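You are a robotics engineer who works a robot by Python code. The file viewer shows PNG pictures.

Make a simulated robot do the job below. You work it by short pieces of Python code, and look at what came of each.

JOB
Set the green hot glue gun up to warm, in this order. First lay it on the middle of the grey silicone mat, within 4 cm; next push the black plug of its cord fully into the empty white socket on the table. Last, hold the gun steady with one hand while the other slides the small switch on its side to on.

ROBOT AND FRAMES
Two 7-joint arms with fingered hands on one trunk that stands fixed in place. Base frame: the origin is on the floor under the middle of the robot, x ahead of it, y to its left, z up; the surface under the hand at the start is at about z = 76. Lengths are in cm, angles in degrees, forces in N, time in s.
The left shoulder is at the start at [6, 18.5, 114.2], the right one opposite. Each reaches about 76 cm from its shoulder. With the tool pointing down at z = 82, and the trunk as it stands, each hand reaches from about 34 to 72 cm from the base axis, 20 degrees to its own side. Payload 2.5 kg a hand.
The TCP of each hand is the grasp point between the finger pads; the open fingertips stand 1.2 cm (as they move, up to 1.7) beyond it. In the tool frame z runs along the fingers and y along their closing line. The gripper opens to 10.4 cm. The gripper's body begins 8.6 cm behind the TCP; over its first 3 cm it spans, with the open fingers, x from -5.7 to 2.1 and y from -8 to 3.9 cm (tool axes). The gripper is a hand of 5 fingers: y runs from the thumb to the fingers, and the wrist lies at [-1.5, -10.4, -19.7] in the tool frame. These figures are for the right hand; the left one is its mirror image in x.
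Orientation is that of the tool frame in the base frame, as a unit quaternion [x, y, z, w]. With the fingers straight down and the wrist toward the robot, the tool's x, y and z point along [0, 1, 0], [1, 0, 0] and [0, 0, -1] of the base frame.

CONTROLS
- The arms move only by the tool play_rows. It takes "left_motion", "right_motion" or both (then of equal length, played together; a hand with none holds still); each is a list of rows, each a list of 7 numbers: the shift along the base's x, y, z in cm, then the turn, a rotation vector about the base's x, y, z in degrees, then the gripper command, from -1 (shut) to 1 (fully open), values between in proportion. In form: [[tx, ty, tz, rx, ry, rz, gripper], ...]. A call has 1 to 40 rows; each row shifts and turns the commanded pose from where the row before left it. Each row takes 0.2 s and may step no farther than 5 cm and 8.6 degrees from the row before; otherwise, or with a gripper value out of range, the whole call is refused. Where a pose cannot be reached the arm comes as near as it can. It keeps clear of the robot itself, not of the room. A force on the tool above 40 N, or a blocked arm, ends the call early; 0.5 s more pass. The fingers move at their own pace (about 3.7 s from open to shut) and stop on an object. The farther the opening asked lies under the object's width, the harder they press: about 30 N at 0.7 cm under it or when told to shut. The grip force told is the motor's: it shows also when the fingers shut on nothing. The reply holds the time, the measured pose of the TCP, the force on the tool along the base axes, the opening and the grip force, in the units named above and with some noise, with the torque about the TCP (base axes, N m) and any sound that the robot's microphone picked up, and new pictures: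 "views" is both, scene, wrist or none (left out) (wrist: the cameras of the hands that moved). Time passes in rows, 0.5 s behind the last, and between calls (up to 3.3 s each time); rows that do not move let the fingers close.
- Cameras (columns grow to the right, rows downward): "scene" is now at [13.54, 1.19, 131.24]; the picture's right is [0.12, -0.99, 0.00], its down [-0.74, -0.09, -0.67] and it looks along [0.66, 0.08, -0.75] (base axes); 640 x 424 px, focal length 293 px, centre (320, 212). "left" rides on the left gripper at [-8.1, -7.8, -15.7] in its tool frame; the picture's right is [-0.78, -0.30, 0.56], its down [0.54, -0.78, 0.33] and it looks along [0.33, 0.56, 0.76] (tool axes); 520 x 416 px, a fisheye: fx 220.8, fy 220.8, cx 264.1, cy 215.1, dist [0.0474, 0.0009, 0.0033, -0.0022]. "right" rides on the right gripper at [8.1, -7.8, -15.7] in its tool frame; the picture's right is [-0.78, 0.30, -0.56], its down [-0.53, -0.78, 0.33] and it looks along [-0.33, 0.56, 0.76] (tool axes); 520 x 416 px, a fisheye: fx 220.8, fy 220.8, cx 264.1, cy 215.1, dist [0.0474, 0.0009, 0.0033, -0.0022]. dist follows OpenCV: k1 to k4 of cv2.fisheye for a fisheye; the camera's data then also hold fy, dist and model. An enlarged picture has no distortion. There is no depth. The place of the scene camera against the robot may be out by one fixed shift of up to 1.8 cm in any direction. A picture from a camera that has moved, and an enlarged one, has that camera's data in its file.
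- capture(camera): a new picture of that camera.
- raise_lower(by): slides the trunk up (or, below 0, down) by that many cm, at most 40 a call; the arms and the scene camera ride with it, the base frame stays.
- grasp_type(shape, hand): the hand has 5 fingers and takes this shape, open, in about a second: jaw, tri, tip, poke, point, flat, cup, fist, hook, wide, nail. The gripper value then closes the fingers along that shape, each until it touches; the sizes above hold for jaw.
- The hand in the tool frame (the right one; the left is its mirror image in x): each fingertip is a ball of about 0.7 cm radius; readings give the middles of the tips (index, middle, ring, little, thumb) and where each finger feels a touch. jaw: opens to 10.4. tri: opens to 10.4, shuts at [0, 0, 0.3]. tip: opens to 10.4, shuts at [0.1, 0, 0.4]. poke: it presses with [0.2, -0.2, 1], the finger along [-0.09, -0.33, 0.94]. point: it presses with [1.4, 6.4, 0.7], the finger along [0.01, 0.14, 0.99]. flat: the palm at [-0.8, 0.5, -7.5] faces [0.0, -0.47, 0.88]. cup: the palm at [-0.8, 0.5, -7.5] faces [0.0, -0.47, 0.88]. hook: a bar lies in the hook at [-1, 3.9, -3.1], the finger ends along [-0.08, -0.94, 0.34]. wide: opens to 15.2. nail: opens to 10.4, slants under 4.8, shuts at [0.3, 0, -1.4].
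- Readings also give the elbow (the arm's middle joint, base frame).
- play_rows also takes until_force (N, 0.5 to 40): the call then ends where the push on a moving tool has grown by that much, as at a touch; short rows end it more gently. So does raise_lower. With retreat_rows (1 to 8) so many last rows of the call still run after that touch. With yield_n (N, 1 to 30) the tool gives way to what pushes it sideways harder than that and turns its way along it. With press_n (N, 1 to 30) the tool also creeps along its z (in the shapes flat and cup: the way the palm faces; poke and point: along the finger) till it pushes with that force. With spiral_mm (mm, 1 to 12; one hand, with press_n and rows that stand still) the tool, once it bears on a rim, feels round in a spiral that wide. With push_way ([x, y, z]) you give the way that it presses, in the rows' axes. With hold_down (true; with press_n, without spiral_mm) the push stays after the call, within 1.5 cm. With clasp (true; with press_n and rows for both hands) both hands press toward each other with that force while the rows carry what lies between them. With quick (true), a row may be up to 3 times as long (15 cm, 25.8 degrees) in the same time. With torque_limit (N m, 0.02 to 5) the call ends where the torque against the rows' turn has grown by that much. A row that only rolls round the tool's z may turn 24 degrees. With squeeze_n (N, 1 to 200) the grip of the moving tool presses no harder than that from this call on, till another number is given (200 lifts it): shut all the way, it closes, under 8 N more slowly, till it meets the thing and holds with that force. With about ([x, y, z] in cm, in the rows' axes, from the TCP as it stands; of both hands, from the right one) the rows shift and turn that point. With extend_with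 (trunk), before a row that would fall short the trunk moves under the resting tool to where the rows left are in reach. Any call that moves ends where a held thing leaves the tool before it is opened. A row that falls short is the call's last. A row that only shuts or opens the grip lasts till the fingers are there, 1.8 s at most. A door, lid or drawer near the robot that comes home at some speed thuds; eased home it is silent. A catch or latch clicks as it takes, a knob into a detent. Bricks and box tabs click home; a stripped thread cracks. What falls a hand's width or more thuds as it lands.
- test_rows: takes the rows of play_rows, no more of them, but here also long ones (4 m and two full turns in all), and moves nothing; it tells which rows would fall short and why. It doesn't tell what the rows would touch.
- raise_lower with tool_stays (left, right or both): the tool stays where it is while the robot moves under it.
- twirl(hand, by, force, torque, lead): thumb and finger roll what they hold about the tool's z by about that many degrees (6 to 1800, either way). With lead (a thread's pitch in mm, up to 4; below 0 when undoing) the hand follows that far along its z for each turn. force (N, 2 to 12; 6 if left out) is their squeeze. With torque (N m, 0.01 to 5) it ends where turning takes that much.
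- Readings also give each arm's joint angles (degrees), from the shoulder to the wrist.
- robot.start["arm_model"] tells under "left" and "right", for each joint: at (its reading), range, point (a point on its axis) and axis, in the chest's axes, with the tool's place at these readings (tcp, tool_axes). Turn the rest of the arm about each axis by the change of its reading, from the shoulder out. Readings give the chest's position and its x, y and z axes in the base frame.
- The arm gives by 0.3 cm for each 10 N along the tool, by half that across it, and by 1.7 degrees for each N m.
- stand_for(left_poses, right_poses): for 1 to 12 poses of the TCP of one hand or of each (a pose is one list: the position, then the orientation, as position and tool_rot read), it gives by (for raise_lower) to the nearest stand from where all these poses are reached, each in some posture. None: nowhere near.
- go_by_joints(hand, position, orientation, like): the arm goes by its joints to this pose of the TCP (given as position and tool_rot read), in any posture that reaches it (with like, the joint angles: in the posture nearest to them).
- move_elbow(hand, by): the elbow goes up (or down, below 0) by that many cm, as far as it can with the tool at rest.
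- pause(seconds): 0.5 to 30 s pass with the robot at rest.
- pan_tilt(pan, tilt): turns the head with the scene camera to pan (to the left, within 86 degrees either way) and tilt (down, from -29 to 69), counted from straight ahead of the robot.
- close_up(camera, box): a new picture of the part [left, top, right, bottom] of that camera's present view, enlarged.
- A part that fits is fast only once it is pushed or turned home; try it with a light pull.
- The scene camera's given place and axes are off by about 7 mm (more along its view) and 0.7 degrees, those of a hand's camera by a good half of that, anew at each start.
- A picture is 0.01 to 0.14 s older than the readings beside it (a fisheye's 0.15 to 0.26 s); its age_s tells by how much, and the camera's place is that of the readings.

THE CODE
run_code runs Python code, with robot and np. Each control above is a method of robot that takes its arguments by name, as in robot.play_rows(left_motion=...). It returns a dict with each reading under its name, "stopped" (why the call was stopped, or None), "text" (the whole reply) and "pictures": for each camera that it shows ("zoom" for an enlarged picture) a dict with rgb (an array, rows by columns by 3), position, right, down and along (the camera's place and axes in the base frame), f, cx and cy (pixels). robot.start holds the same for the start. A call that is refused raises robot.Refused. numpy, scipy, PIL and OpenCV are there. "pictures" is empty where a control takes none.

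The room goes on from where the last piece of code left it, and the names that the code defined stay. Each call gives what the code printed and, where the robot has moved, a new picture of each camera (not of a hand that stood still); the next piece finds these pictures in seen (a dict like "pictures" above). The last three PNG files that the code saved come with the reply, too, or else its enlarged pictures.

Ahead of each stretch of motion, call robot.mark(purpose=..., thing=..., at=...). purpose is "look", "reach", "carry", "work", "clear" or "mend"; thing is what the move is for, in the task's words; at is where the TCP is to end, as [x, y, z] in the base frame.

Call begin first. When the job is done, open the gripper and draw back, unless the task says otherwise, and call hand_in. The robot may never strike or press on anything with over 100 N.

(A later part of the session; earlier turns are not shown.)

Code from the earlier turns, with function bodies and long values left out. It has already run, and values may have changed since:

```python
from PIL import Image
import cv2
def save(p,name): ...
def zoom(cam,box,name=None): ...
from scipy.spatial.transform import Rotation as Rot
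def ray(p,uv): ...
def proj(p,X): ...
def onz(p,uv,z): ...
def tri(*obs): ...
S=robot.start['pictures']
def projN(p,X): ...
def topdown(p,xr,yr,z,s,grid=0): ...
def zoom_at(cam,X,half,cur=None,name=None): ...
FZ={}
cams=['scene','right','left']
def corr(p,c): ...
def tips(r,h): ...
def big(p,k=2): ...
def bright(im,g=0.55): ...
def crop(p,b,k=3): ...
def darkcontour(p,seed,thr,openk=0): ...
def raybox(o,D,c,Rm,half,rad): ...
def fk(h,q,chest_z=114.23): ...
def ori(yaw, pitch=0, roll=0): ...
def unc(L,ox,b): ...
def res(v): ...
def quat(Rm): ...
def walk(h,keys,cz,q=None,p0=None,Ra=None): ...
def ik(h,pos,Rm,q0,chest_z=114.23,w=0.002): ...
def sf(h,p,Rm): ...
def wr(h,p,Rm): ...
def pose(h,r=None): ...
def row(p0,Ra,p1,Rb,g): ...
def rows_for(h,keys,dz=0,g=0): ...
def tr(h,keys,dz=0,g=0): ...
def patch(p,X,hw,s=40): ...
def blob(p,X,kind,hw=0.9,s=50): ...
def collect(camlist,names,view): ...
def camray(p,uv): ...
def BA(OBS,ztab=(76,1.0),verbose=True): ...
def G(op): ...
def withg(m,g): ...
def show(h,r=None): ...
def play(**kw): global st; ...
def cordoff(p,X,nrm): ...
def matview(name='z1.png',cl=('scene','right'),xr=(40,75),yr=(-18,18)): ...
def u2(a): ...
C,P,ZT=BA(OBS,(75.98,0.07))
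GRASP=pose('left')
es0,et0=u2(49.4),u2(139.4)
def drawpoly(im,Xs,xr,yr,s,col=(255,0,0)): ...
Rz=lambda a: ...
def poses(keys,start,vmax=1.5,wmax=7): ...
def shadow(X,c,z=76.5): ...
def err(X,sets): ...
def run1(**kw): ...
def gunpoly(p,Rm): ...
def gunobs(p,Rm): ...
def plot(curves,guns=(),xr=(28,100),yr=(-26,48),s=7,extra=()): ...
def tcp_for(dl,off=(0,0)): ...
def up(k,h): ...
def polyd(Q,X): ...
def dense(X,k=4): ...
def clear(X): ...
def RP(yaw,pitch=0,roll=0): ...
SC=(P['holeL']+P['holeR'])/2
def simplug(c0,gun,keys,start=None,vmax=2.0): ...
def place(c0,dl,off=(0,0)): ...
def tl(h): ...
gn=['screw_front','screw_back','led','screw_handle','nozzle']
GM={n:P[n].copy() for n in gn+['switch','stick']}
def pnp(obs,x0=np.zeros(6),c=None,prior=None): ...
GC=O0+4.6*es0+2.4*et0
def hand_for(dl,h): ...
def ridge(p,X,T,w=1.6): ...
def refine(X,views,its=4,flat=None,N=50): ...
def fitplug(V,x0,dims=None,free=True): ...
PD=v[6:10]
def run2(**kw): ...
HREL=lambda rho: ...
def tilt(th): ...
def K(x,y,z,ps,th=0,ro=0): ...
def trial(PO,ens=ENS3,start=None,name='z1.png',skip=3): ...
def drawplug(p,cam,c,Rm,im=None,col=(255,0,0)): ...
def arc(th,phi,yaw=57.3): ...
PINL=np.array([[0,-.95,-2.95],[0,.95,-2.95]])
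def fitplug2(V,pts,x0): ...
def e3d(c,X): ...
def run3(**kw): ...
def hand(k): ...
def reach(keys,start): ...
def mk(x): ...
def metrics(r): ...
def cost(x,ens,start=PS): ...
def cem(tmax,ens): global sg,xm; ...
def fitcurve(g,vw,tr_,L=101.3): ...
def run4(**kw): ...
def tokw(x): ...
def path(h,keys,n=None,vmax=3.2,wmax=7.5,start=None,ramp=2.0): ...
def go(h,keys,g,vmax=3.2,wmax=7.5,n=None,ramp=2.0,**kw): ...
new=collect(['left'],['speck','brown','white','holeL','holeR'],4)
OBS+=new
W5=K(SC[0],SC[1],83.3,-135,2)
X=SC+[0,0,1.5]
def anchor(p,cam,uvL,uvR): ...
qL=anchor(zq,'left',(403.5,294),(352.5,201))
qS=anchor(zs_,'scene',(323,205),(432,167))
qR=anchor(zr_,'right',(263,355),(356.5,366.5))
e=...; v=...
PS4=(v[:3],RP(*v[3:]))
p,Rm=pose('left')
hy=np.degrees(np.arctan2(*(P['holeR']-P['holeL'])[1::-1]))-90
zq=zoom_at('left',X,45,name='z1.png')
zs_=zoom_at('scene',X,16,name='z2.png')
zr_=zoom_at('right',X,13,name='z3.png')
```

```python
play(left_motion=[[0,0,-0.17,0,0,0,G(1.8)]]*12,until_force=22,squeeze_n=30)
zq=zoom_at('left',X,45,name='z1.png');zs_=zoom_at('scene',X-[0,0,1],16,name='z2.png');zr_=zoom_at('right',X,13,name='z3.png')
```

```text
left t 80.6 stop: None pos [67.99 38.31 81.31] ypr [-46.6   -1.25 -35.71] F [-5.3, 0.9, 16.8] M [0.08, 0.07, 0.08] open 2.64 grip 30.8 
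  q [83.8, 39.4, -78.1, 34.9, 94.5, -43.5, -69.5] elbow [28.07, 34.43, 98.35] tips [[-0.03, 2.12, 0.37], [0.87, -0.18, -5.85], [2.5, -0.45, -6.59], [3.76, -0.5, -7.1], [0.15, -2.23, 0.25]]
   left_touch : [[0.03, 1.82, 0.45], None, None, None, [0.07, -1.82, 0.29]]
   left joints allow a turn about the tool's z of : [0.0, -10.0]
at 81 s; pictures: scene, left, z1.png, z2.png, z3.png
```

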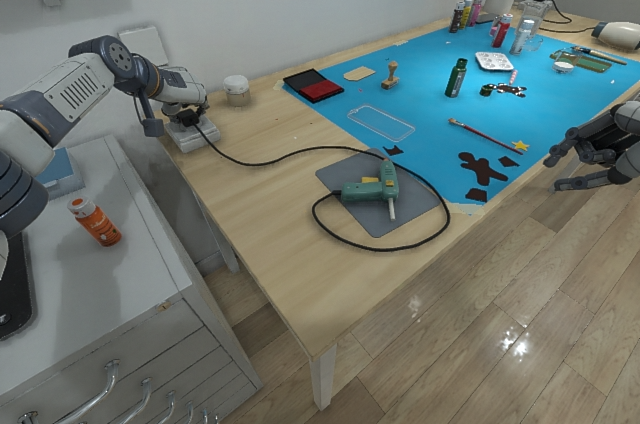

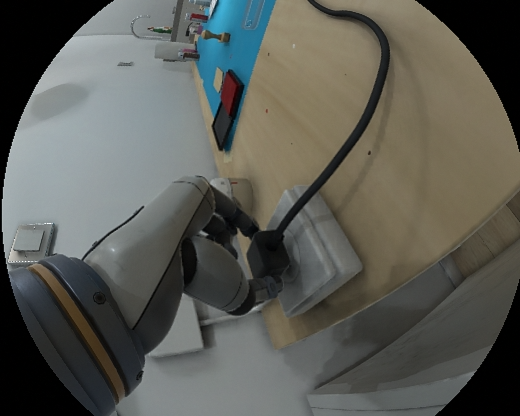

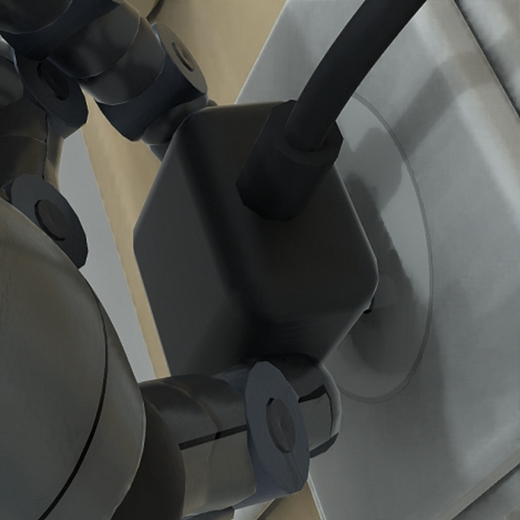

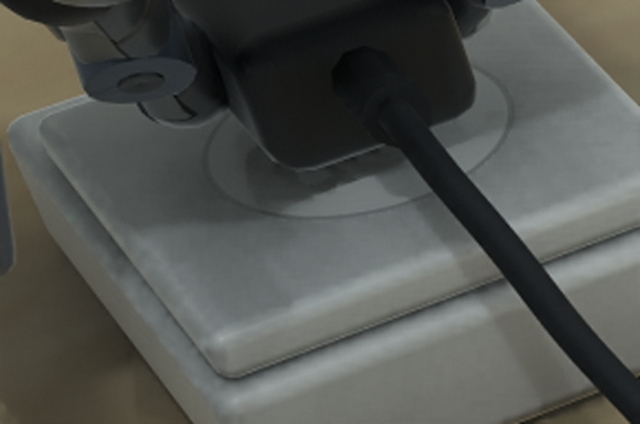

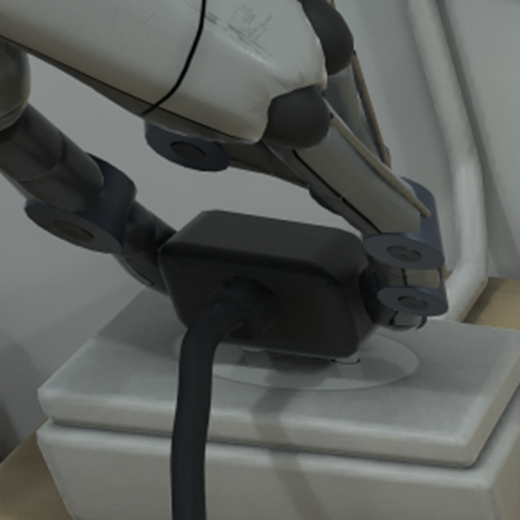

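```python
play(left_motion=[[-0.1,0.02,-0.15,0,0,0,G(1.8)]]*2+[[-0.02,0,-0.15,0,0,0,G(1.8)]]*7,until_force=14)
zq=zoom_at('left',X,45,name='z1.png');zs_=zoom_at('scene',X,16,name='z2.png');zr_=zoom_at('right',X,13,name='z3.png')
```

```text
left t 82.6 stop: None pos [67.7  38.2  80.76] ypr [-46.08  -0.59 -36.28] F [-3.9, 0.5, 24.2] M [0.02, -0.12, 0.24] open 2.65 grip 29.8 
  q [82.4, 40.8, -78.0, 37.7, 93.8, -41.6, -67.8] elbow [27.29, 34.73, 97.84] tips [[0.06, 2.19, 0.34], [0.87, -0.18, -5.85], [2.5, -0.45, -6.59], [3.76, -0.5, -7.1], [0.29, -2.19, 0.16]]
   left_touch : [[0.11, 1.75, 0.36], None, None, None, [0.31, -1.84, 0.19]]
   left joints allow a turn about the tool's z of : [0.0, -10.0]
   heard : snap
at 83 s; pictures: scene, left, z1.png, z2.png, z3.png
```

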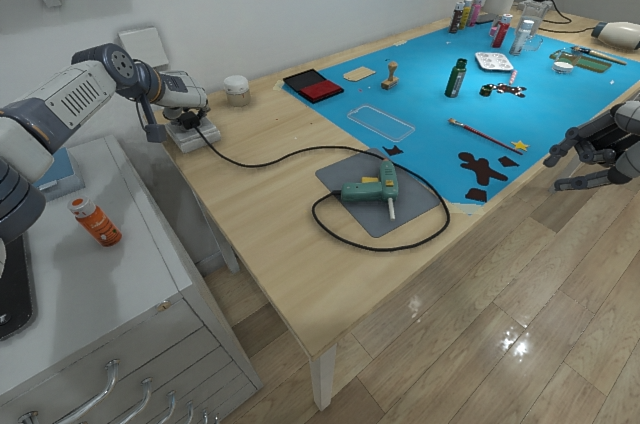

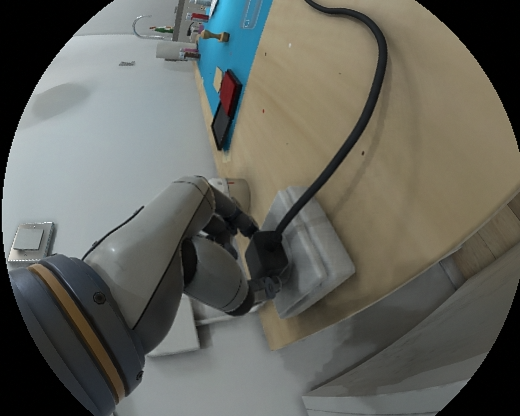

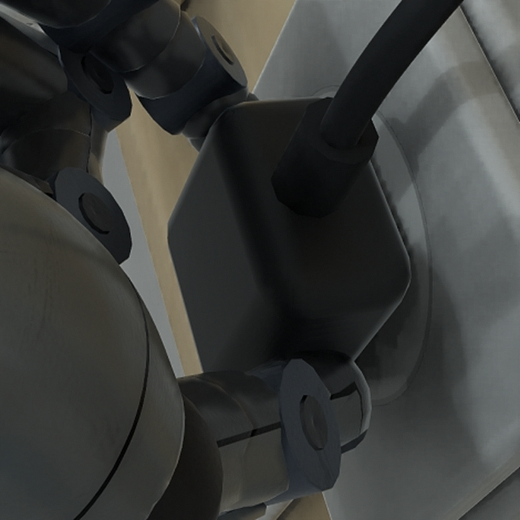

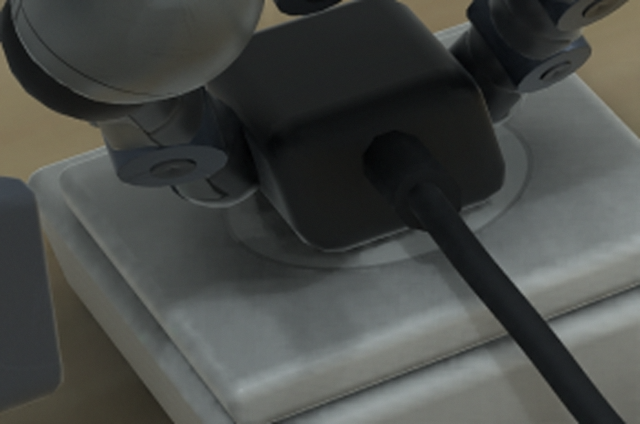

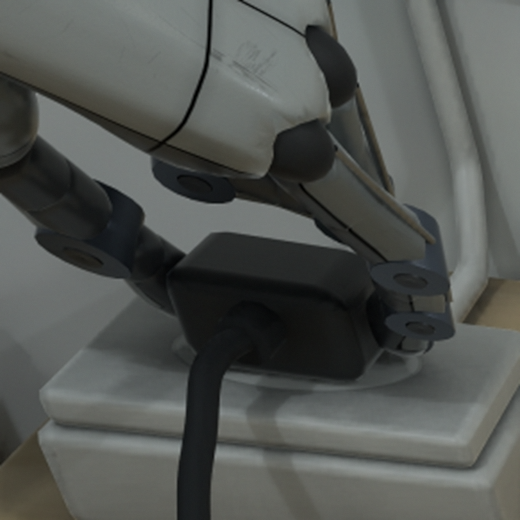

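```python
qL=corr(zq,C['left']);qS=corr(zs_,C['scene'])
v,e=fitplug2([(qL,[(167,240),(178,205),(200,155),(215,115),(235,101),(290,98),(385,205),(405,250),(411,280),(398,305),(370,340),(197,360),(182,310)]),
(qS,[(262,190),(292,228),(325,250),(400,230),(475,210),(500,192),(504,165),(490,110),(440,42),(405,5)])],[],np.r_[SC+[0,0,1.2],-135,0,0]);print(v,e,'gap',v[2]-PD[2]-SC[2])
```

```text
[  67.46   37.97   80.8  -135.66   -1.03   -2.2 ] 0.027380165395280768 gap 0.2122351243649092
at 83 s; pictures: none, as the robot has not moved
```

```python
play(left_motion=[[0.02,0,0.3,0,0,0,G(1.8)]]*4+[[0.02,0,0.12,0,0,0,G(1.8)]]*6,until_force=27)
zs_=zoom_at('scene',X,16);zr_=zoom_at('right',X,13);zq=zoom_at('left',X,45)
def ring(im,p,cam):
    a=np.linspace(0,6.283,60);cv2.polylines(im,[(projN(corr(p,C[cam]),SC+2.5*np.stack([np.cos(a),np.sin(a),0*a],1))*16-8).astype(np.int32)],True,(0,255,0),1,cv2.LINE_AA,4);return im
Image.fromarray(np.hstack([ring(drawplug(z,c,SC+[0,0,PD[2]],RP(-135)),z,c)[-424:] for z,c in((zs_,'scene'),(zr_,'right'),(zq,'left'))])).save('z1.png')
```

```text
left t 84.9 stop: None pos [67.98 38.23 80.9 ] ypr [-47.08  -1.8  -35.34] F [-0.2, -0.8, 1.5] M [-0.05, -0.04, 0.03] open 2.64 grip 29.7 
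  q [83.4, 39.7, -77.4, 35.3, 94.0, -44.1, -69.4] elbow [27.65, 34.25, 98.08] tips [[0.01, 2.22, 0.36], [0.87, -0.18, -5.85], [2.5, -0.45, -6.59], [3.76, -0.5, -7.1], [0.07, -2.23, 0.27]]
   left_touch : [[0.12, 1.83, 0.38], None, None, None, [0.08, -1.8, 0.29]]
   left joints allow a turn about the tool's z of : [0.0, -10.0]
at 85 s; pictures: scene, z1.png
```

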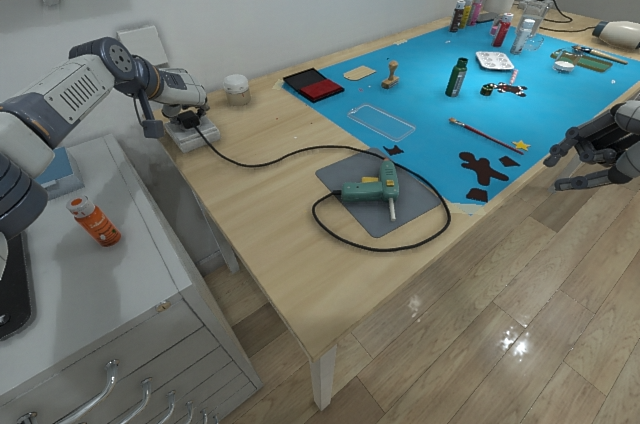

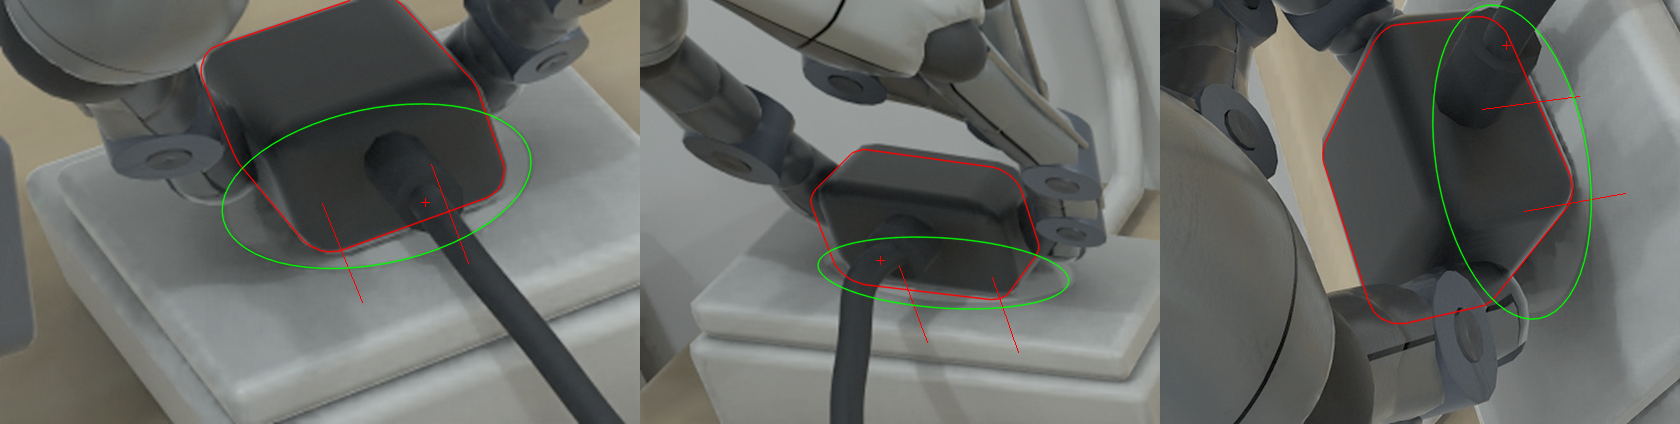

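```python
play(left_motion=[[0,0,0.12,0,0,0,G(1.8)]]*3,until_force=4.5)
robot.mark(purpose='clear',thing='black plug',at=[65,36,86])
play(left_motion=[[0,0,0,0,0,0,G(5.6)]])
zs_=zoom_at('scene',X,16);zr_=zoom_at('right',X,13);zq=zoom_at('left',X,45)
Image.fromarray(np.hstack([ring(drawplug(z,c,SC+[0,0,PD[2]],RP(-135)),z,c)[-424:] for z,c in((zs_,'scene'),(zr_,'right'),(zq,'left'))])).save('z1.png')
zgS=zoom('scene',[325,150,430,220],'z2.png');zgR=zoom_at('right',[56,-3,78],32,name='z3.png')
```

```text
left t 85.8 stop: None pos [67.96 38.26 80.93] ypr [-47.47  -2.06 -34.99] F [0.6, -1.3, -3.1] M [-0.04, -0.06, 0.01] open 2.65 grip 30.1 
  q [83.5, 39.6, -77.4, 35.3, 93.9, -44.5, -69.4] elbow [28.05, 34.25, 98.27] tips [[0.12, 2.21, 0.34], [0.87, -0.18, -5.85], [2.5, -0.45, -6.59], [3.76, -0.5, -7.1], [0.07, -2.23, 0.27]]
   left_touch : [[-0.01, 1.81, 0.4], None, None, None, [0.15, -1.73, 0.31]]
   left joints allow a turn about the tool's z of : [0.0, -10.0]
left t 87.3 stop: None pos [67.92 38.39 81.08] ypr [-47.39  -1.95 -35.23] F [1.6, -1.0, -0.2] M [-0.01, 0.01, 0.0] open 5.6 grip 0.1 
  q [83.7, 39.6, -77.3, 35.0, 94.0, -44.6, -69.6] elbow [28.13, 34.04, 98.22] tips [[0.1, 3.45, 0.41], [0.88, -0.48, -4.8], [2.5, -0.67, -5.52], [3.63, -0.88, -6.27], [0.0, -3.62, 0.28]]
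   left_mean force : [0.26, -0.42, -1.17]
   right_mean force : [0.09, 0.15, 0.01]
   left joints allow a turn about the tool's z of : [0.0, -10.0]
at 87 s; pictures: scene, left, z1.png, z2.png, z3.png
```

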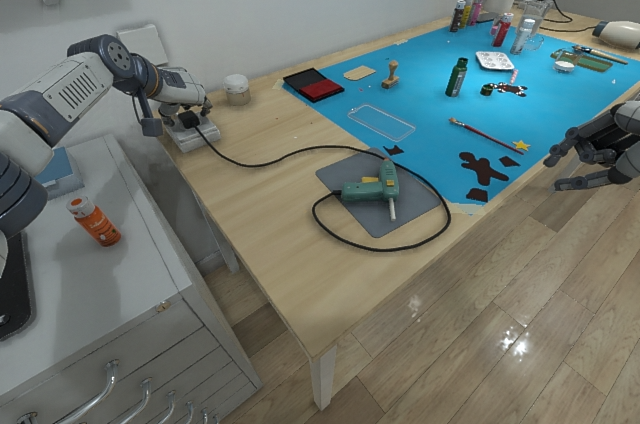

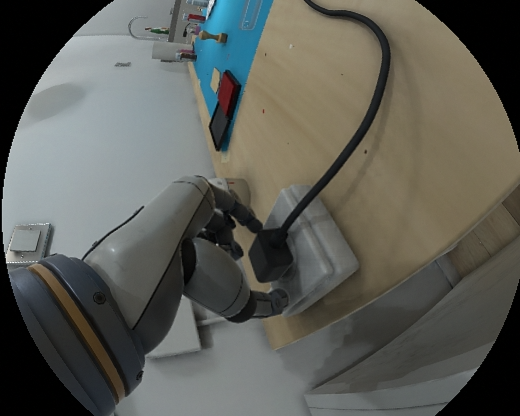

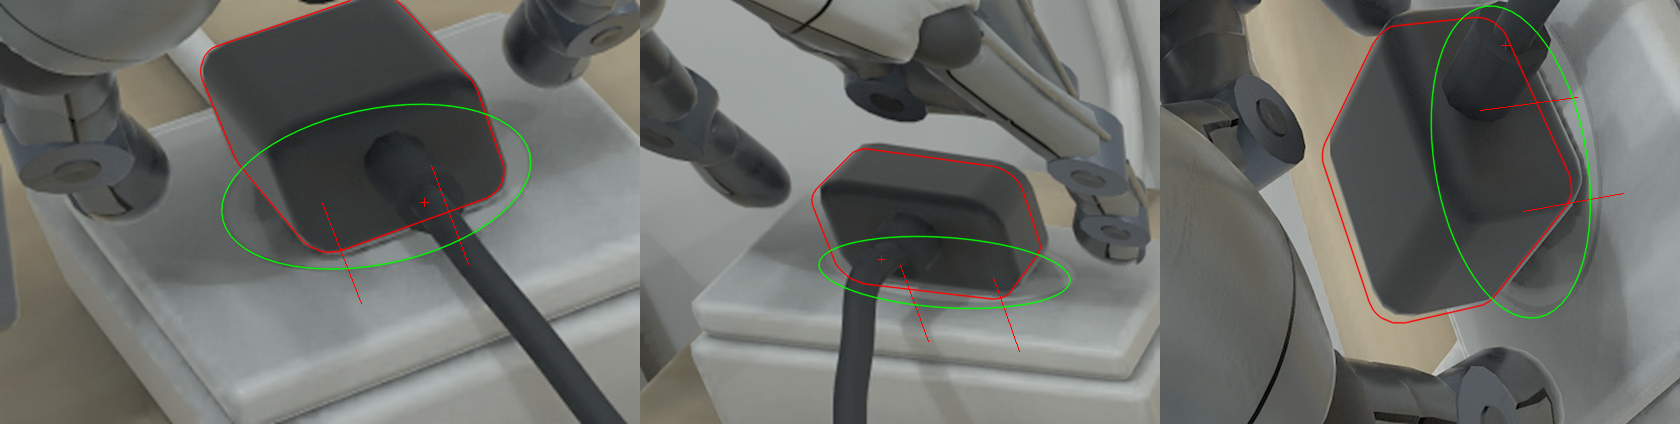

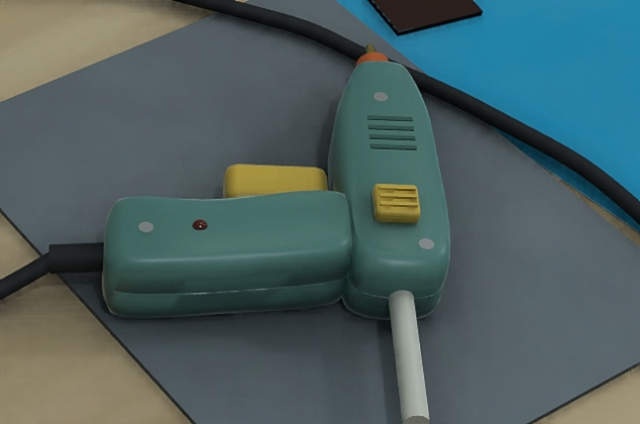

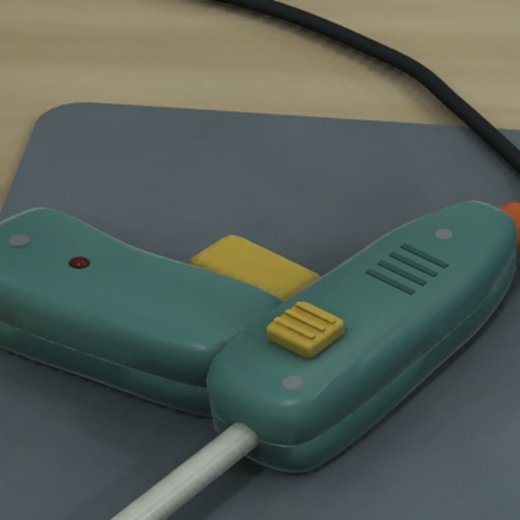

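```python
qS,qR=corr(zgS,C['scene']),corr(zgR,C['right'])
ob=[(n,qS,uv) for n,uv in zip(gn,[(380.5,96.5),(426.5,244),(199.5,225),(145.5,227),(370.5,44)])]
Rg,tg,e=pnp(ob,np.r_[-2,-21,0.25,0,0,-0.78],prior=lambda v:[3*(v[2]-0.24),30*v[3],30*v[4]]);print(Rot.from_matrix(Rg).as_euler('ZYX',degrees=True),e,{n:Rg@GM[n]+tg for n in GM},'GC',Rg@GC+tg)
print([tri((qS,a),(qR,b)) for a,b in[((380.5,96.5),(443,234)),((426.5,244),(292.5,383)),((199.5,225),(79,262)),((396,197),(303,321))]])
def feltmask(p,cam,c,hw,s=20):
    im=patch(corr(p,C[cam]),np.array([c[0],c[1],76.15]),hw,s).astype(int);m=((im[...,2]<0.55*np.percentile(im[...,2],70))&(im.max(2)<110)).astype(np.uint8)
    m=cv2.morphologyEx(m,cv2.MORPH_OPEN,np.ones((3,3),np.uint8));n,lab=cv2.connectedComponents(m);m=lab==lab[m.shape[0]//2,m.shape[1]//2]
    v,u=np.nonzero(m);return np.stack([c[0]+hw-v/s,c[1]+hw-u/s],1)
from scipy.spatial import cKDTree
def register(A,B):
    a,b=A.mean(0),B.mean(0);T=cKDTree(B-b);ang=np.arange(-70,70,1.);sc=[(T.query((A[::5]-a)@Rz(t)[:2,:2].T)[0]**2).mean() for t in ang];return a,b,np.linalg.norm(b-a),ang[np.argmin(sc)]
F0={'ginger':feltmask(S['scene'],'scene',(66.5,-19.6),6.5),'scrap2':feltmask(FZ['scrap2','scene'],'scene',(56.6,-20.2),3.3),'scrap3':feltmask(S['scene'],'scene',(66.8,-30.4),3)}
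zF=zoom('scene',[375,110,540,219])
for n,c,hw in(('ginger',(64,-24),6.5),('scrap2',(56,-22.3),3),('scrap3',(66.8,-30.4),3)): print(n,register(F0[n],feltmask(zF,'scene',c,hw)))
xr,yr=(48,76),(-36,-2);im=topdown(corr(zF,C['scene']),xr,yr,76.15,25,2)
for n in F0:
    m=np.zeros(im.shape[:2],np.uint8);m[((xr[1]-F0[n][:,0])*25).astype(int),((yr[1]-F0[n][:,1])*25).astype(int)]=1;m=cv2.morphologyEx(m,cv2.MORPH_CLOSE,np.ones((3,3),np.uint8));cv2.drawContours(im,cv2.findContours(m,cv2.RETR_EXTERNAL,cv2.CHAIN_APPROX_NONE)[0],-1,(255,60,60),1)
Image.fromarray(im).save('z1.png')
```

```text
[-46.09  -0.03   0.01] 0.03997924631262606 {'screw_front': array([59.39, -4.97, 78.8 ]), 'screw_back': array([52.84, -6.16, 78.8 ]), 'led': array([52.85,  0.45, 78.78]), 'screw_handle': array([52.56,  2.04, 78.8 ]), 'nozzle': array([63.67, -4.94, 77.47]), 'switch': array([54.23, -5.3 , 79.24]), 'stick': array([47.02, -5.88, 77.55])} GC [56.02 -3.03 77.54]
[(array([59.59, -4.99, 78.71]), array([0.06, 0.06])), (array([53.02, -6.18, 78.68]), array([0.06, 0.06])), (array([53.04,  0.47, 78.68]), array([0.07, 0.07])), (array([54.37, -5.24, 79.21]), array([0.06, 0.06]))]
ginger (array([ 66.54, -19.56]), array([ 64.28, -24.28]), np.float64(5.242372530555613), np.float64(-16.0))
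scrap2 (array([ 56.75, -20.2 ]), array([ 56.19, -22.01]), np.float64(1.8993150227015856), np.float64(25.0))
scrap3 (array([ 67.  , -30.43]), array([ 66.94, -30.45]), np.float64(0.06742993041189693), np.float64(2.0))
at 87 s; pictures: z1.png
```

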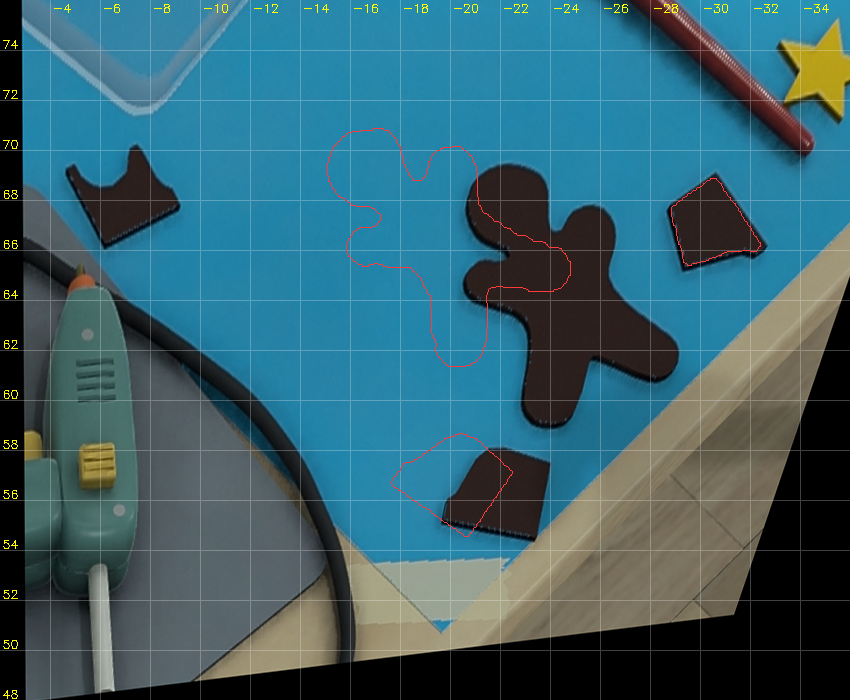

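```python
CAPS=[((8.4,-8.3,-16.4),(8.4,-8.3,-16.5),3.6),((1,-8,-16.5),(8,-8.5,-17),1.6),((7,-9,-20),(0,-10,-22),1.5),((-1.5,-4.5,-11.8),(-1.5,-10.4,-19.7),4.0),((-1.5,-10.4,-19.7),(-1.5,-10.4,-19.8),5.8),((0.5,-3,-11),(0.8,2,-7.5),1.9),((-4,-3,-11),(-4.2,1.5,-8),1.9),((-1,2.5,-4),(-4.3,2,-5),1.9),((0.8,3,-6),(0.5,2.5,0),1.3),((0.5,-3,-9),(0,-4,-3),1.7),((0,-4,-3),(0,-2,0.3),1.1)]
def spheres(h,p,Rm,elbow=None):
    sgn=np.array([1 if h=='right' else -1,1,1]);out=[]
    for a,b,r in CAPS:
        for t in np.linspace(0,1,6): out.append(np.r_[p+Rm@(sgn*(np.array(a)*(1-t)+np.array(b)*t)),r])
    if elbow is not None:
        w=wr(h,p,Rm)
        for t in np.linspace(0,1,8): out.append(np.r_[w*(1-t)+np.array(elbow)*t,4.8])
    return np.array(out)
def gap(A,B):
    D=np.linalg.norm(A[:,None,:3]-B[None,:,:3],axis=2)-A[:,None,3]-B[None,:,3];i,j=np.unravel_index(D.argmin(),D.shape);return round(D.min(),1),int(i//6),int(j//6)
esn,etn=Rg@es0,Rg@et0;SW=np.array([54.3,-5.27,79.25])
HG=Rg@GRASP[0]+tg;print(HG)
BALL=np.array([0.2,-0.2,1])-0.72*np.array([-0.09,-0.33,0.94])
def poke_at(c,Rm): return (np.array(c,float)-Rm@BALL,Rm)
c_start=SW-2.0*esn;c_start[2]=79.7
for la in[(10,0,12),(10,0,20),(10,0,27)]:
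    A=spheres('left',HG,ori(*la),(30,28,92))
    for ra in[(20,25,-25),(15,35,-25),(25,20,-30),(20,30,-35),(10,40,-30),(25,30,-40)]:
        k=poke_at(c_start,ori(*ra));k2=poke_at(c_start+1.8*esn,ori(*ra))
        ok=robot.test_rows(right_motion=rows_for('right',[up(k,3),k,k2],g=-1))['text'].split('\n')[0][:70] if la[2]==12 else ''
        print(la,ra,gap(A,spheres('right',*k,(20,-38,95))),gap(A,spheres('right',*k2)),ok)
```

```text
[52.47  1.29 77.95]
(10, 0, 12) (20, 25, -25) (np.float64(1.1), 0, 0) (np.float64(-0.5), 0, 0) every row is in reach
(10, 0, 12) (15, 35, -25) (np.float64(3.5), 0, 0) (np.float64(1.9), 0, 0) every row is in reach
(10, 0, 12) (25, 20, -30) (np.float64(0.7), 0, 0) (np.float64(-0.5), 0, 0) every row is in reach
(10, 0, 12) (20, 30, -35) (np.float64(2.5), 0, 0) (np.float64(1.1), 0, 0) every row is in reach
(10, 0, 12) (10, 40, -30) (np.float64(4.0), 10, 10) (np.float64(2.9), 0, 0) right hand would fall short: row 1, 2, 3 (row 1: the arm would meet th
(10, 0, 12) (25, 30, -40) (np.float64(3.3), 0, 0) (np.float64(2.1), 0, 0) every row is in reach
(10, 0, 20) (20, 25, -25) (np.float64(2.2), 0, 0) (np.float64(0.8), 0, 0) 
(10, 0, 20) (15, 35, -25) (np.float64(3.9), 0, 0) (np.float64(2.4), 0, 0) 
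(10, 0, 20) (25, 20, -30) (np.float64(2.4), 0, 0) (np.float64(1.5), 0, 0) 
(10, 0, 20) (20, 30, -35) (np.float64(3.9), 0, 0) (np.float64(2.7), 0, 0) 
(10, 0, 20) (10, 40, -30) (np.float64(3.9), 10, 10) (np.float64(3.2), 0, 0) 
(10, 0, 20) (25, 30, -40) (np.float64(4.5), 10, 10) (np.float64(4.2), 0, 0) 
(10, 0, 27) (20, 25, -25) (np.float64(3.4), 0, 0) (np.float64(2.3), 0, 0) 
(10, 0, 27) (15, 35, -25) (np.float64(4.3), 10, 10) (np.float64(3.3), 0, 0) 
(10, 0, 27) (25, 20, -30) (np.float64(4.0), 8, 8) (np.float64(3.5), 0, 0) 
(10, 0, 27) (20, 30, -35) (np.float64(4.4), 10, 10) (np.float64(4.3), 0, 0) 
(10, 0, 27) (10, 40, -30) (np.float64(3.9), 10, 10) (np.float64(3.7), 0, 0) 
(10, 0, 27) (25, 30, -40) (np.float64(4.4), 10, 10) (np.float64(4.6), 8, 8)
at 87 s; pictures: scene
```

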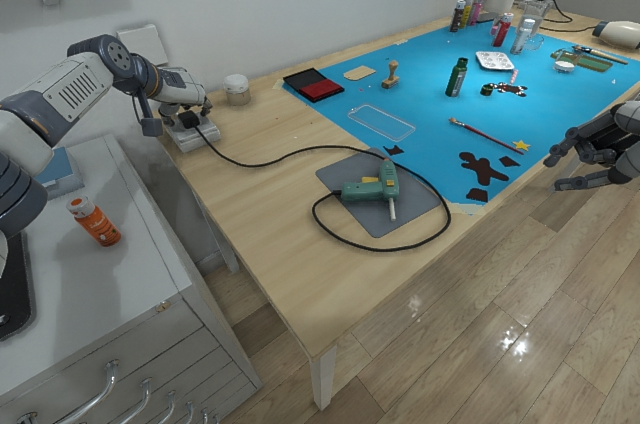

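```python
RL=ori(10,0,20);HG2=np.array([HG[0],HG[1],77.65])-RL@[0,0,0.35];RK=ori(22,30,-35)
robot.mark(purpose='reach',thing='green hot glue gun (handle) and its switch',at=HG2.tolist())
st=robot.grasp_type(shape='poke',hand='right');show('right')
p,Rm=pose('left')
ml=path('left',[(p+[-1.5,-1,4.5],ori(-46,-1,-34)),((59,22,87.5),ori(-18,0,-8)),(HG2+[0,2.5,7],ori(9,0,19)),(HG2+[0,0.9,4.3],RL)])
kk=poke_at(c_start+[-2.5,-4,4.5],RK);mr=path('right',[kk],n=len(ml))
kw=dict(left_motion=withg(ml,G(5.6)),right_motion=withg(mr,1))
t=robot.test_rows(**kw);print(t['text'],gap(spheres('left',HG2+[0,0.9,4.3],RL),spheres('right',*kk)))
if 'fall short' not in t['text']:
    play(**kw,squeeze_n=200)
    st=robot.grasp_type(shape='tri',hand='left')
```

```text
right t 88.9 stop: None pos [ 47.21 -24.83  90.08] ypr [ 17.87  17.53 -24.09] F [-0.9, 0.1, 0.0] M [-0.01, 0.01, -0.01] open 0.01 grip 0.0 
  q [61.1, 85.1, -52.2, 108.5, -75.0, 42.7, -168.1] elbow [10.1, -45.42, 99.62] tips [[0.02, 0.53, 0.53], [-0.79, -0.31, -4.2], [-2.49, -0.72, -4.82], [-3.87, -0.87, -5.84], [1.16, 0.02, -3.71]]
every row is in reach
left fingertips at the last pose, as now bent (base frame): [[55.9, 2.7, 81.9], [51.6, 4.6, 86.4], [51.0, 6.3, 86.6], [50.5, 7.6, 86.9], [48.9, 1.5, 82.0]]
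right fingertips at the last pose, as now bent (base frame): [[50.4, -9.5, 84.1], [48.6, -13.3, 86.5], [48.5, -15.0, 85.9], [48.5, -16.6, 85.7], [48.4, -11.5, 87.4]] (np.float64(9.4), 10, 8)
left t 92.8 stop: None pos [52.36  2.24 82.21] ypr [10.32 -0.52 20.25] F [0.2, 0.0, 0.3] M [0.02, 0.02, 0.01] open 5.6 grip 0.0 
  q [91.2, 34.0, -91.3, 102.8, 55.3, -66.7, 93.7] elbow [29.6, 31.95, 100.54] tips [[0.1, 3.45, 0.41], [0.87, -0.32, -4.74], [2.5, -0.67, -5.52], [3.6, -0.83, -6.17], [0.0, -3.62, 0.28]]
   left joints allow a turn about the tool's z of : [50.0, -110.0]
   right joints allow a turn about the tool's z of : [330.0, -10.0]
right t 92.8 stop: None pos [49.7  -9.93 84.2 ] ypr [ 22.35  30.17 -34.98] F [0.0, 0.2, -0.3] M [0.01, 0.02, -0.01] open 0.01 grip 0.1 
  q [45.2, 64.7, -53.4, 118.1, -133.5, 24.6, -115.8] elbow [16.17, -42.28, 91.72] tips [[0.24, 0.09, 0.3], [-0.95, -0.29, -4.75], [-2.52, -0.68, -5.52], [-3.69, -0.85, -6.17], [0.5, -0.29, -4.1]]
   left joints allow a turn about the tool's z of : [50.0, -110.0]
   right joints allow a turn about the tool's z of : [330.0, -10.0]
at 94 s; pictures: scene, right, left
```

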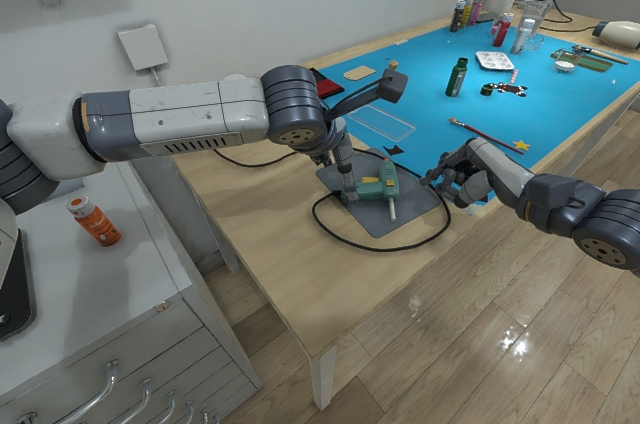

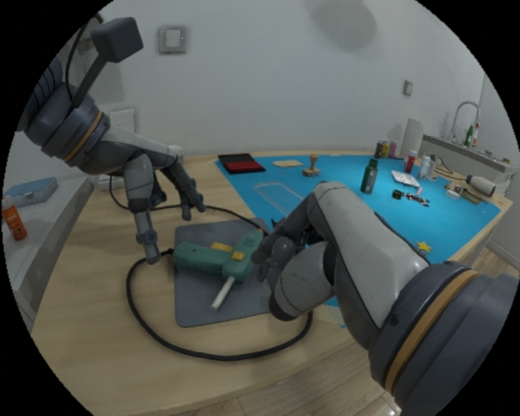

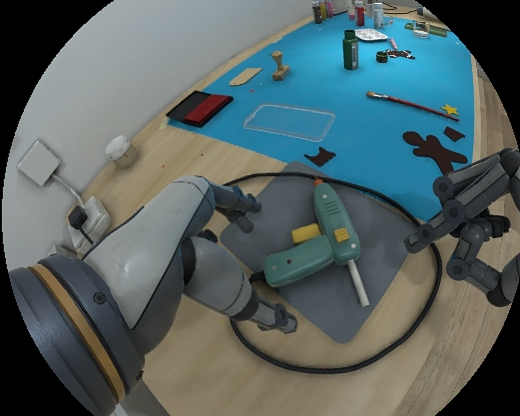

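```python
Pold=dict(P)
for n in gn[:4]: P[n]=Rg@GM[n]+tg
ob=collect(cams,gn[:4],9)
Rg,tg,e=pnp([(n,corr(z,C[c]),uv) for n,c,z,uv,_ in ob if not(c=='scene' and n in('led','screw_handle'))],np.r_[-2,-21,0.25,0,0,-0.8],prior=lambda v:[1*(v[2]-0.24),30*v[3],30*v[4]])
print(Rot.from_matrix(Rg).as_euler('ZYX',degrees=True),e,{n:Rg@GM[n]+tg for n in GM})
HG=Rg@GRASP[0]+tg;print(HG);esn,etn=Rg@es0,Rg@et0
if e<0.3:
    HG2=np.array([HG[0],HG[1],77.65])-RL@[0,0,0.35]
    go('left',[(HG2,RL)],G(5.0),n=9,until_force=6)
    z=zoom_at('left',HG2,55,name='z1.png')
```

```text
[-46.19  -0.     0.  ] 0.1220790996197274 {'screw_front': array([59.43, -4.96, 78.76]), 'screw_back': array([52.87, -6.14, 78.76]), 'led': array([52.9 ,  0.47, 78.75]), 'screw_handle': array([52.61,  2.06, 78.76]), 'nozzle': array([63.71, -4.94, 77.43]), 'switch': array([54.27, -5.28, 79.2 ]), 'stick': array([47.06, -5.85, 77.52])}
[52.52  1.32 77.92]
left t 96.2 stop: None pos [52.37  1.48 78.03] ypr [10.11  0.17 20.29] F [-0.8, -0.1, -0.3] M [-0.02, 0.01, 0.0] open 4.86 grip 0.1 
  q [85.7, 32.2, -93.3, 101.5, 47.9, -63.9, 97.0] elbow [29.43, 31.31, 97.98] tips [[-0.85, 3.13, 0.48], [0.98, 3.19, 0.45], [2.5, -0.67, -5.52], [3.55, -0.8, -6.19], [0.01, -3.29, 0.31]]
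   left joints allow a turn about the tool's z of : [40.0, -110.0]
at 96 s; pictures: scene, left, blobs.png, z1.png
```

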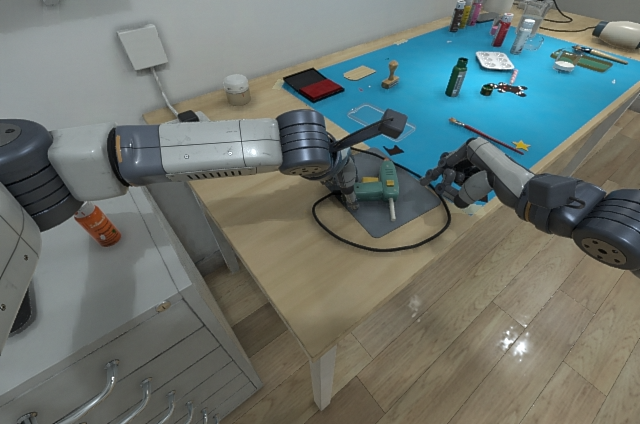

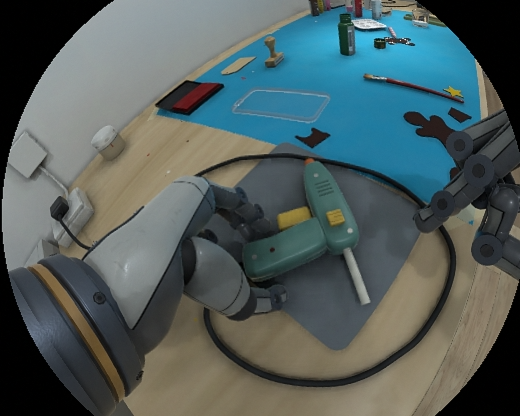

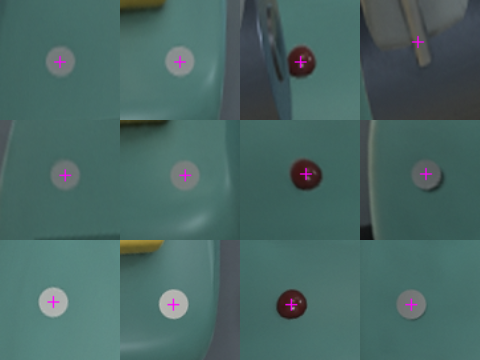

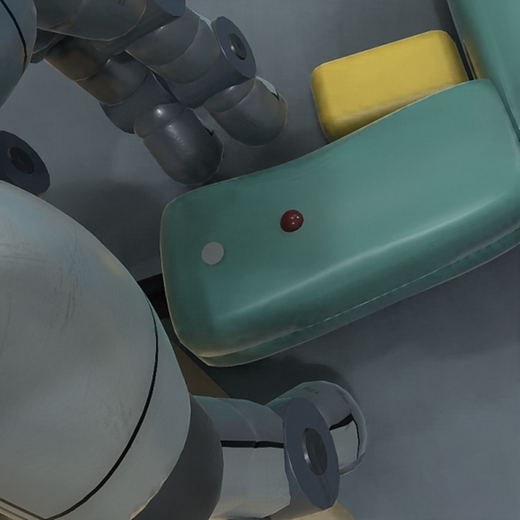

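```python
robot.mark(purpose='work',thing='green hot glue gun: hold it steady',at=HG2.tolist())
play(left_motion=[[0,0,0,0,0,0,G(2.0)]]*2,squeeze_n=20)
SW=Rg@GM['switch']+tg;BALL=np.array(st['right_fingertips'][0]);c_start=SW-2.1*esn;c_start[2]=79.8
k=poke_at(c_start,RK);B=spheres('right',*k,st['right_elbow']);print(k[0],gap(spheres('left',*pose('left'),st['left_elbow']),B),np.round((B[:,2]-B[:,3])[:54].reshape(-1,6).min(1),1))
robot.mark(purpose='reach',thing='small switch on the gun',at=k[0].tolist())
go('right',[(k[0]+[-0.3,-0.3,1.5],RK),k],1,vmax=1.0,until_force=5)
zsw0=zoom_at('left',SW,40,name='z1.png');z=zoom_at('scene',SW,18,name='z2.png');z=zoom_at('right',SW,45,name='z3.png')
```

```text
left t 97.7 stop: None pos [52.39  1.52 78.02] ypr [10.09  0.26 20.22] F [0.5, 0.4, 1.3] M [0.0, -0.04, 0.04] open 2.37 grip 18.2 
  q [85.6, 32.2, -93.3, 101.5, 47.8, -63.9, 97.0] elbow [29.43, 31.31, 97.98] tips [[-0.8, 1.89, 0.39], [0.8, 1.85, 0.3], [2.55, -0.71, -6.21], [3.55, -0.63, -6.81], [0.01, -2.08, 0.27]]
   left_mean force : [0.27, 0.1, 0.07]
   left_touch : [[-0.75, 1.47, 0.41], [0.81, 1.4, 0.41], None, None, [0.0, -1.6, 0.37]]
   right_mean force : [0.12, -0.07, -0.13]
   left joints allow a turn about the tool's z of : [40.0, -110.0]
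[52.08 -5.78 79.84] (np.float64(4.3), 0, 0) [89.3 87.2 89.8 81.5 82.9 84.5 81.8 79.8 79.8]
right t 101.2 stop: None pos [52.08 -5.77 79.81] ypr [ 21.98  30.26 -35.08] F [-0.4, 0.1, 0.5] M [0.0, 0.04, -0.02] open 0.01 grip 0.0 
  q [41.1, 50.9, -53.5, 110.1, -145.9, 26.7, -113.6] elbow [18.96, -38.43, 87.37] tips [[0.24, 0.09, 0.3], [-0.95, -0.29, -4.75], [-2.52, -0.68, -5.52], [-3.69, -0.85, -6.17], [0.5, -0.29, -4.1]]
   left_touch : [[-0.88, 1.3, 0.38], [0.94, 1.34, 0.4], None, None, [0.0, -1.54, 0.31]]
   right joints allow a turn about the tool's z of : [350.0, -20.0]
at 101 s; pictures: scene, right, left, z1.png, z2.png, z3.png
```

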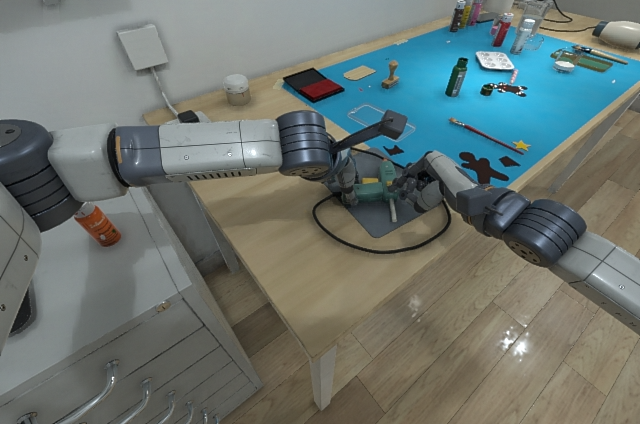

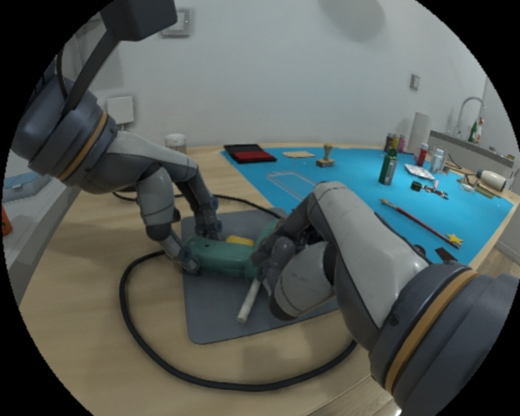

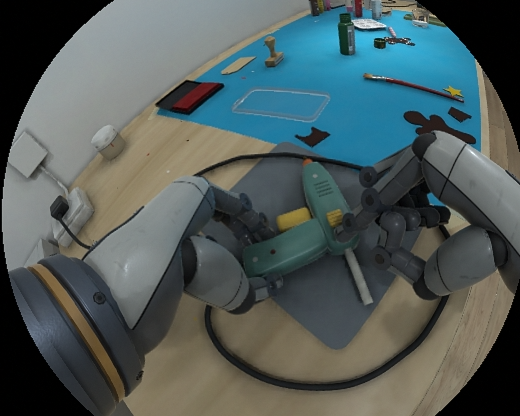

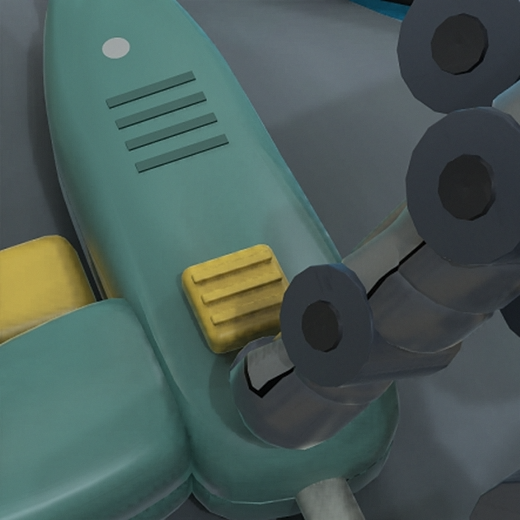

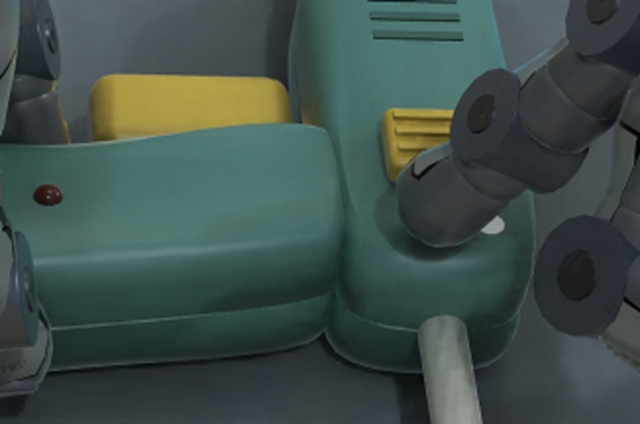

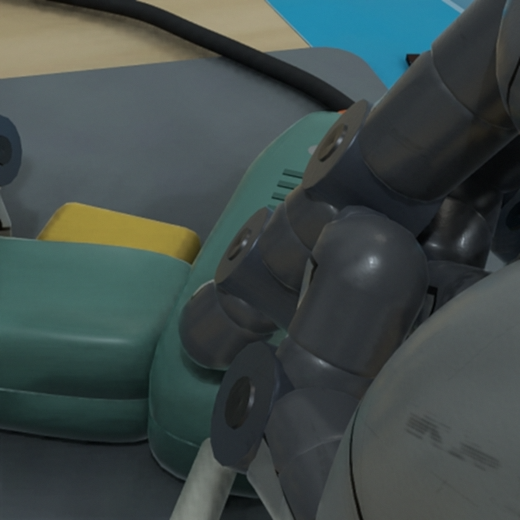

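```python
zS_=zoom_at('scene',SW,18)
cb,e=tri((corr(zsw0,C['left']),(282,398)),(corr(zS_,C['scene']),(445,202)),(corr(z,C['right']),(222,325)));print(cb,e,tips(st,'right')[0],50/zsw0['f']*((cb-zsw0['position'])@zsw0['along']))
dz=float(np.clip(79.62-cb[2],-0.3,0));print(dz)
robot.mark(purpose='work',thing='small switch on the gun: slide it to on',at=(pose('right')[0]+1.8*esn).tolist())
rows=[[float(0.15*esn[0]),float(0.15*esn[1]),dz/2 if i<2 else 0,0,0,0,1] for i in range(13)]
play(right_motion=rows,until_force=8);show('left')
zsw1=zoom_at('left',SW+[0,2,0],55,name='z1.png');z=zoom_at('scene',SW,18,name='z2.png')
```

```text
[52.46 -5.34 79.41] [0.19 0.1  0.12] [52.17 -5.39 79.77] 0.6561391610951098
0.0
right t 104.3 stop: None pos [53.93 -5.51 79.81] ypr [ 21.82  30.09 -35.04] F [-1.2, -1.5, 0.5] M [-0.01, 0.04, -0.01] open 0.01 grip 0.1 
  q [45.1, 48.8, -56.1, 104.9, -142.2, 25.3, -116.6] elbow [20.08, -37.75, 87.41] tips [[0.18, 0.03, 0.27], [-0.95, -0.29, -4.75], [-2.52, -0.68, -5.52], [-3.69, -0.85, -6.17], [0.5, -0.29, -4.1]]
   left_touch : [[-0.9, 1.46, 0.38], [0.77, 1.4, 0.37], None, None, [-0.05, -1.58, 0.29]]
   right_touch : [[-0.35, 0.37, 0.74], None, None, None, None]
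   right joints allow a turn about the tool's z of : [350.0, -10.0]
left t 104.3 stop: None pos [52.54  1.38 78.09] ypr [10.07  0.34 20.3 ] F [2.2, 0.3, 0.8] M [0.02, -0.03, 0.08] open 2.43 grip 18.2 
  q [85.6, 32.2, -93.3, 101.5, 47.7, -64.0, 97.2] elbow [29.43, 31.31, 97.98] tips [[-0.88, 1.9, 0.43], [0.86, 1.76, 0.41], [2.49, -0.38, -6.58], [3.7, -0.54, -6.95], [-0.05, -2.13, 0.32]]
   left_touch : [[-0.9, 1.46, 0.38], [0.77, 1.4, 0.37], None, None, [-0.05, -1.58, 0.29]]
   right_touch : [[-0.35, 0.37, 0.74], None, None, None, None]
   right joints allow a turn about the tool's z of : [350.0, -10.0]
at 104 s; pictures: scene, right, z1.png, z2.png
```

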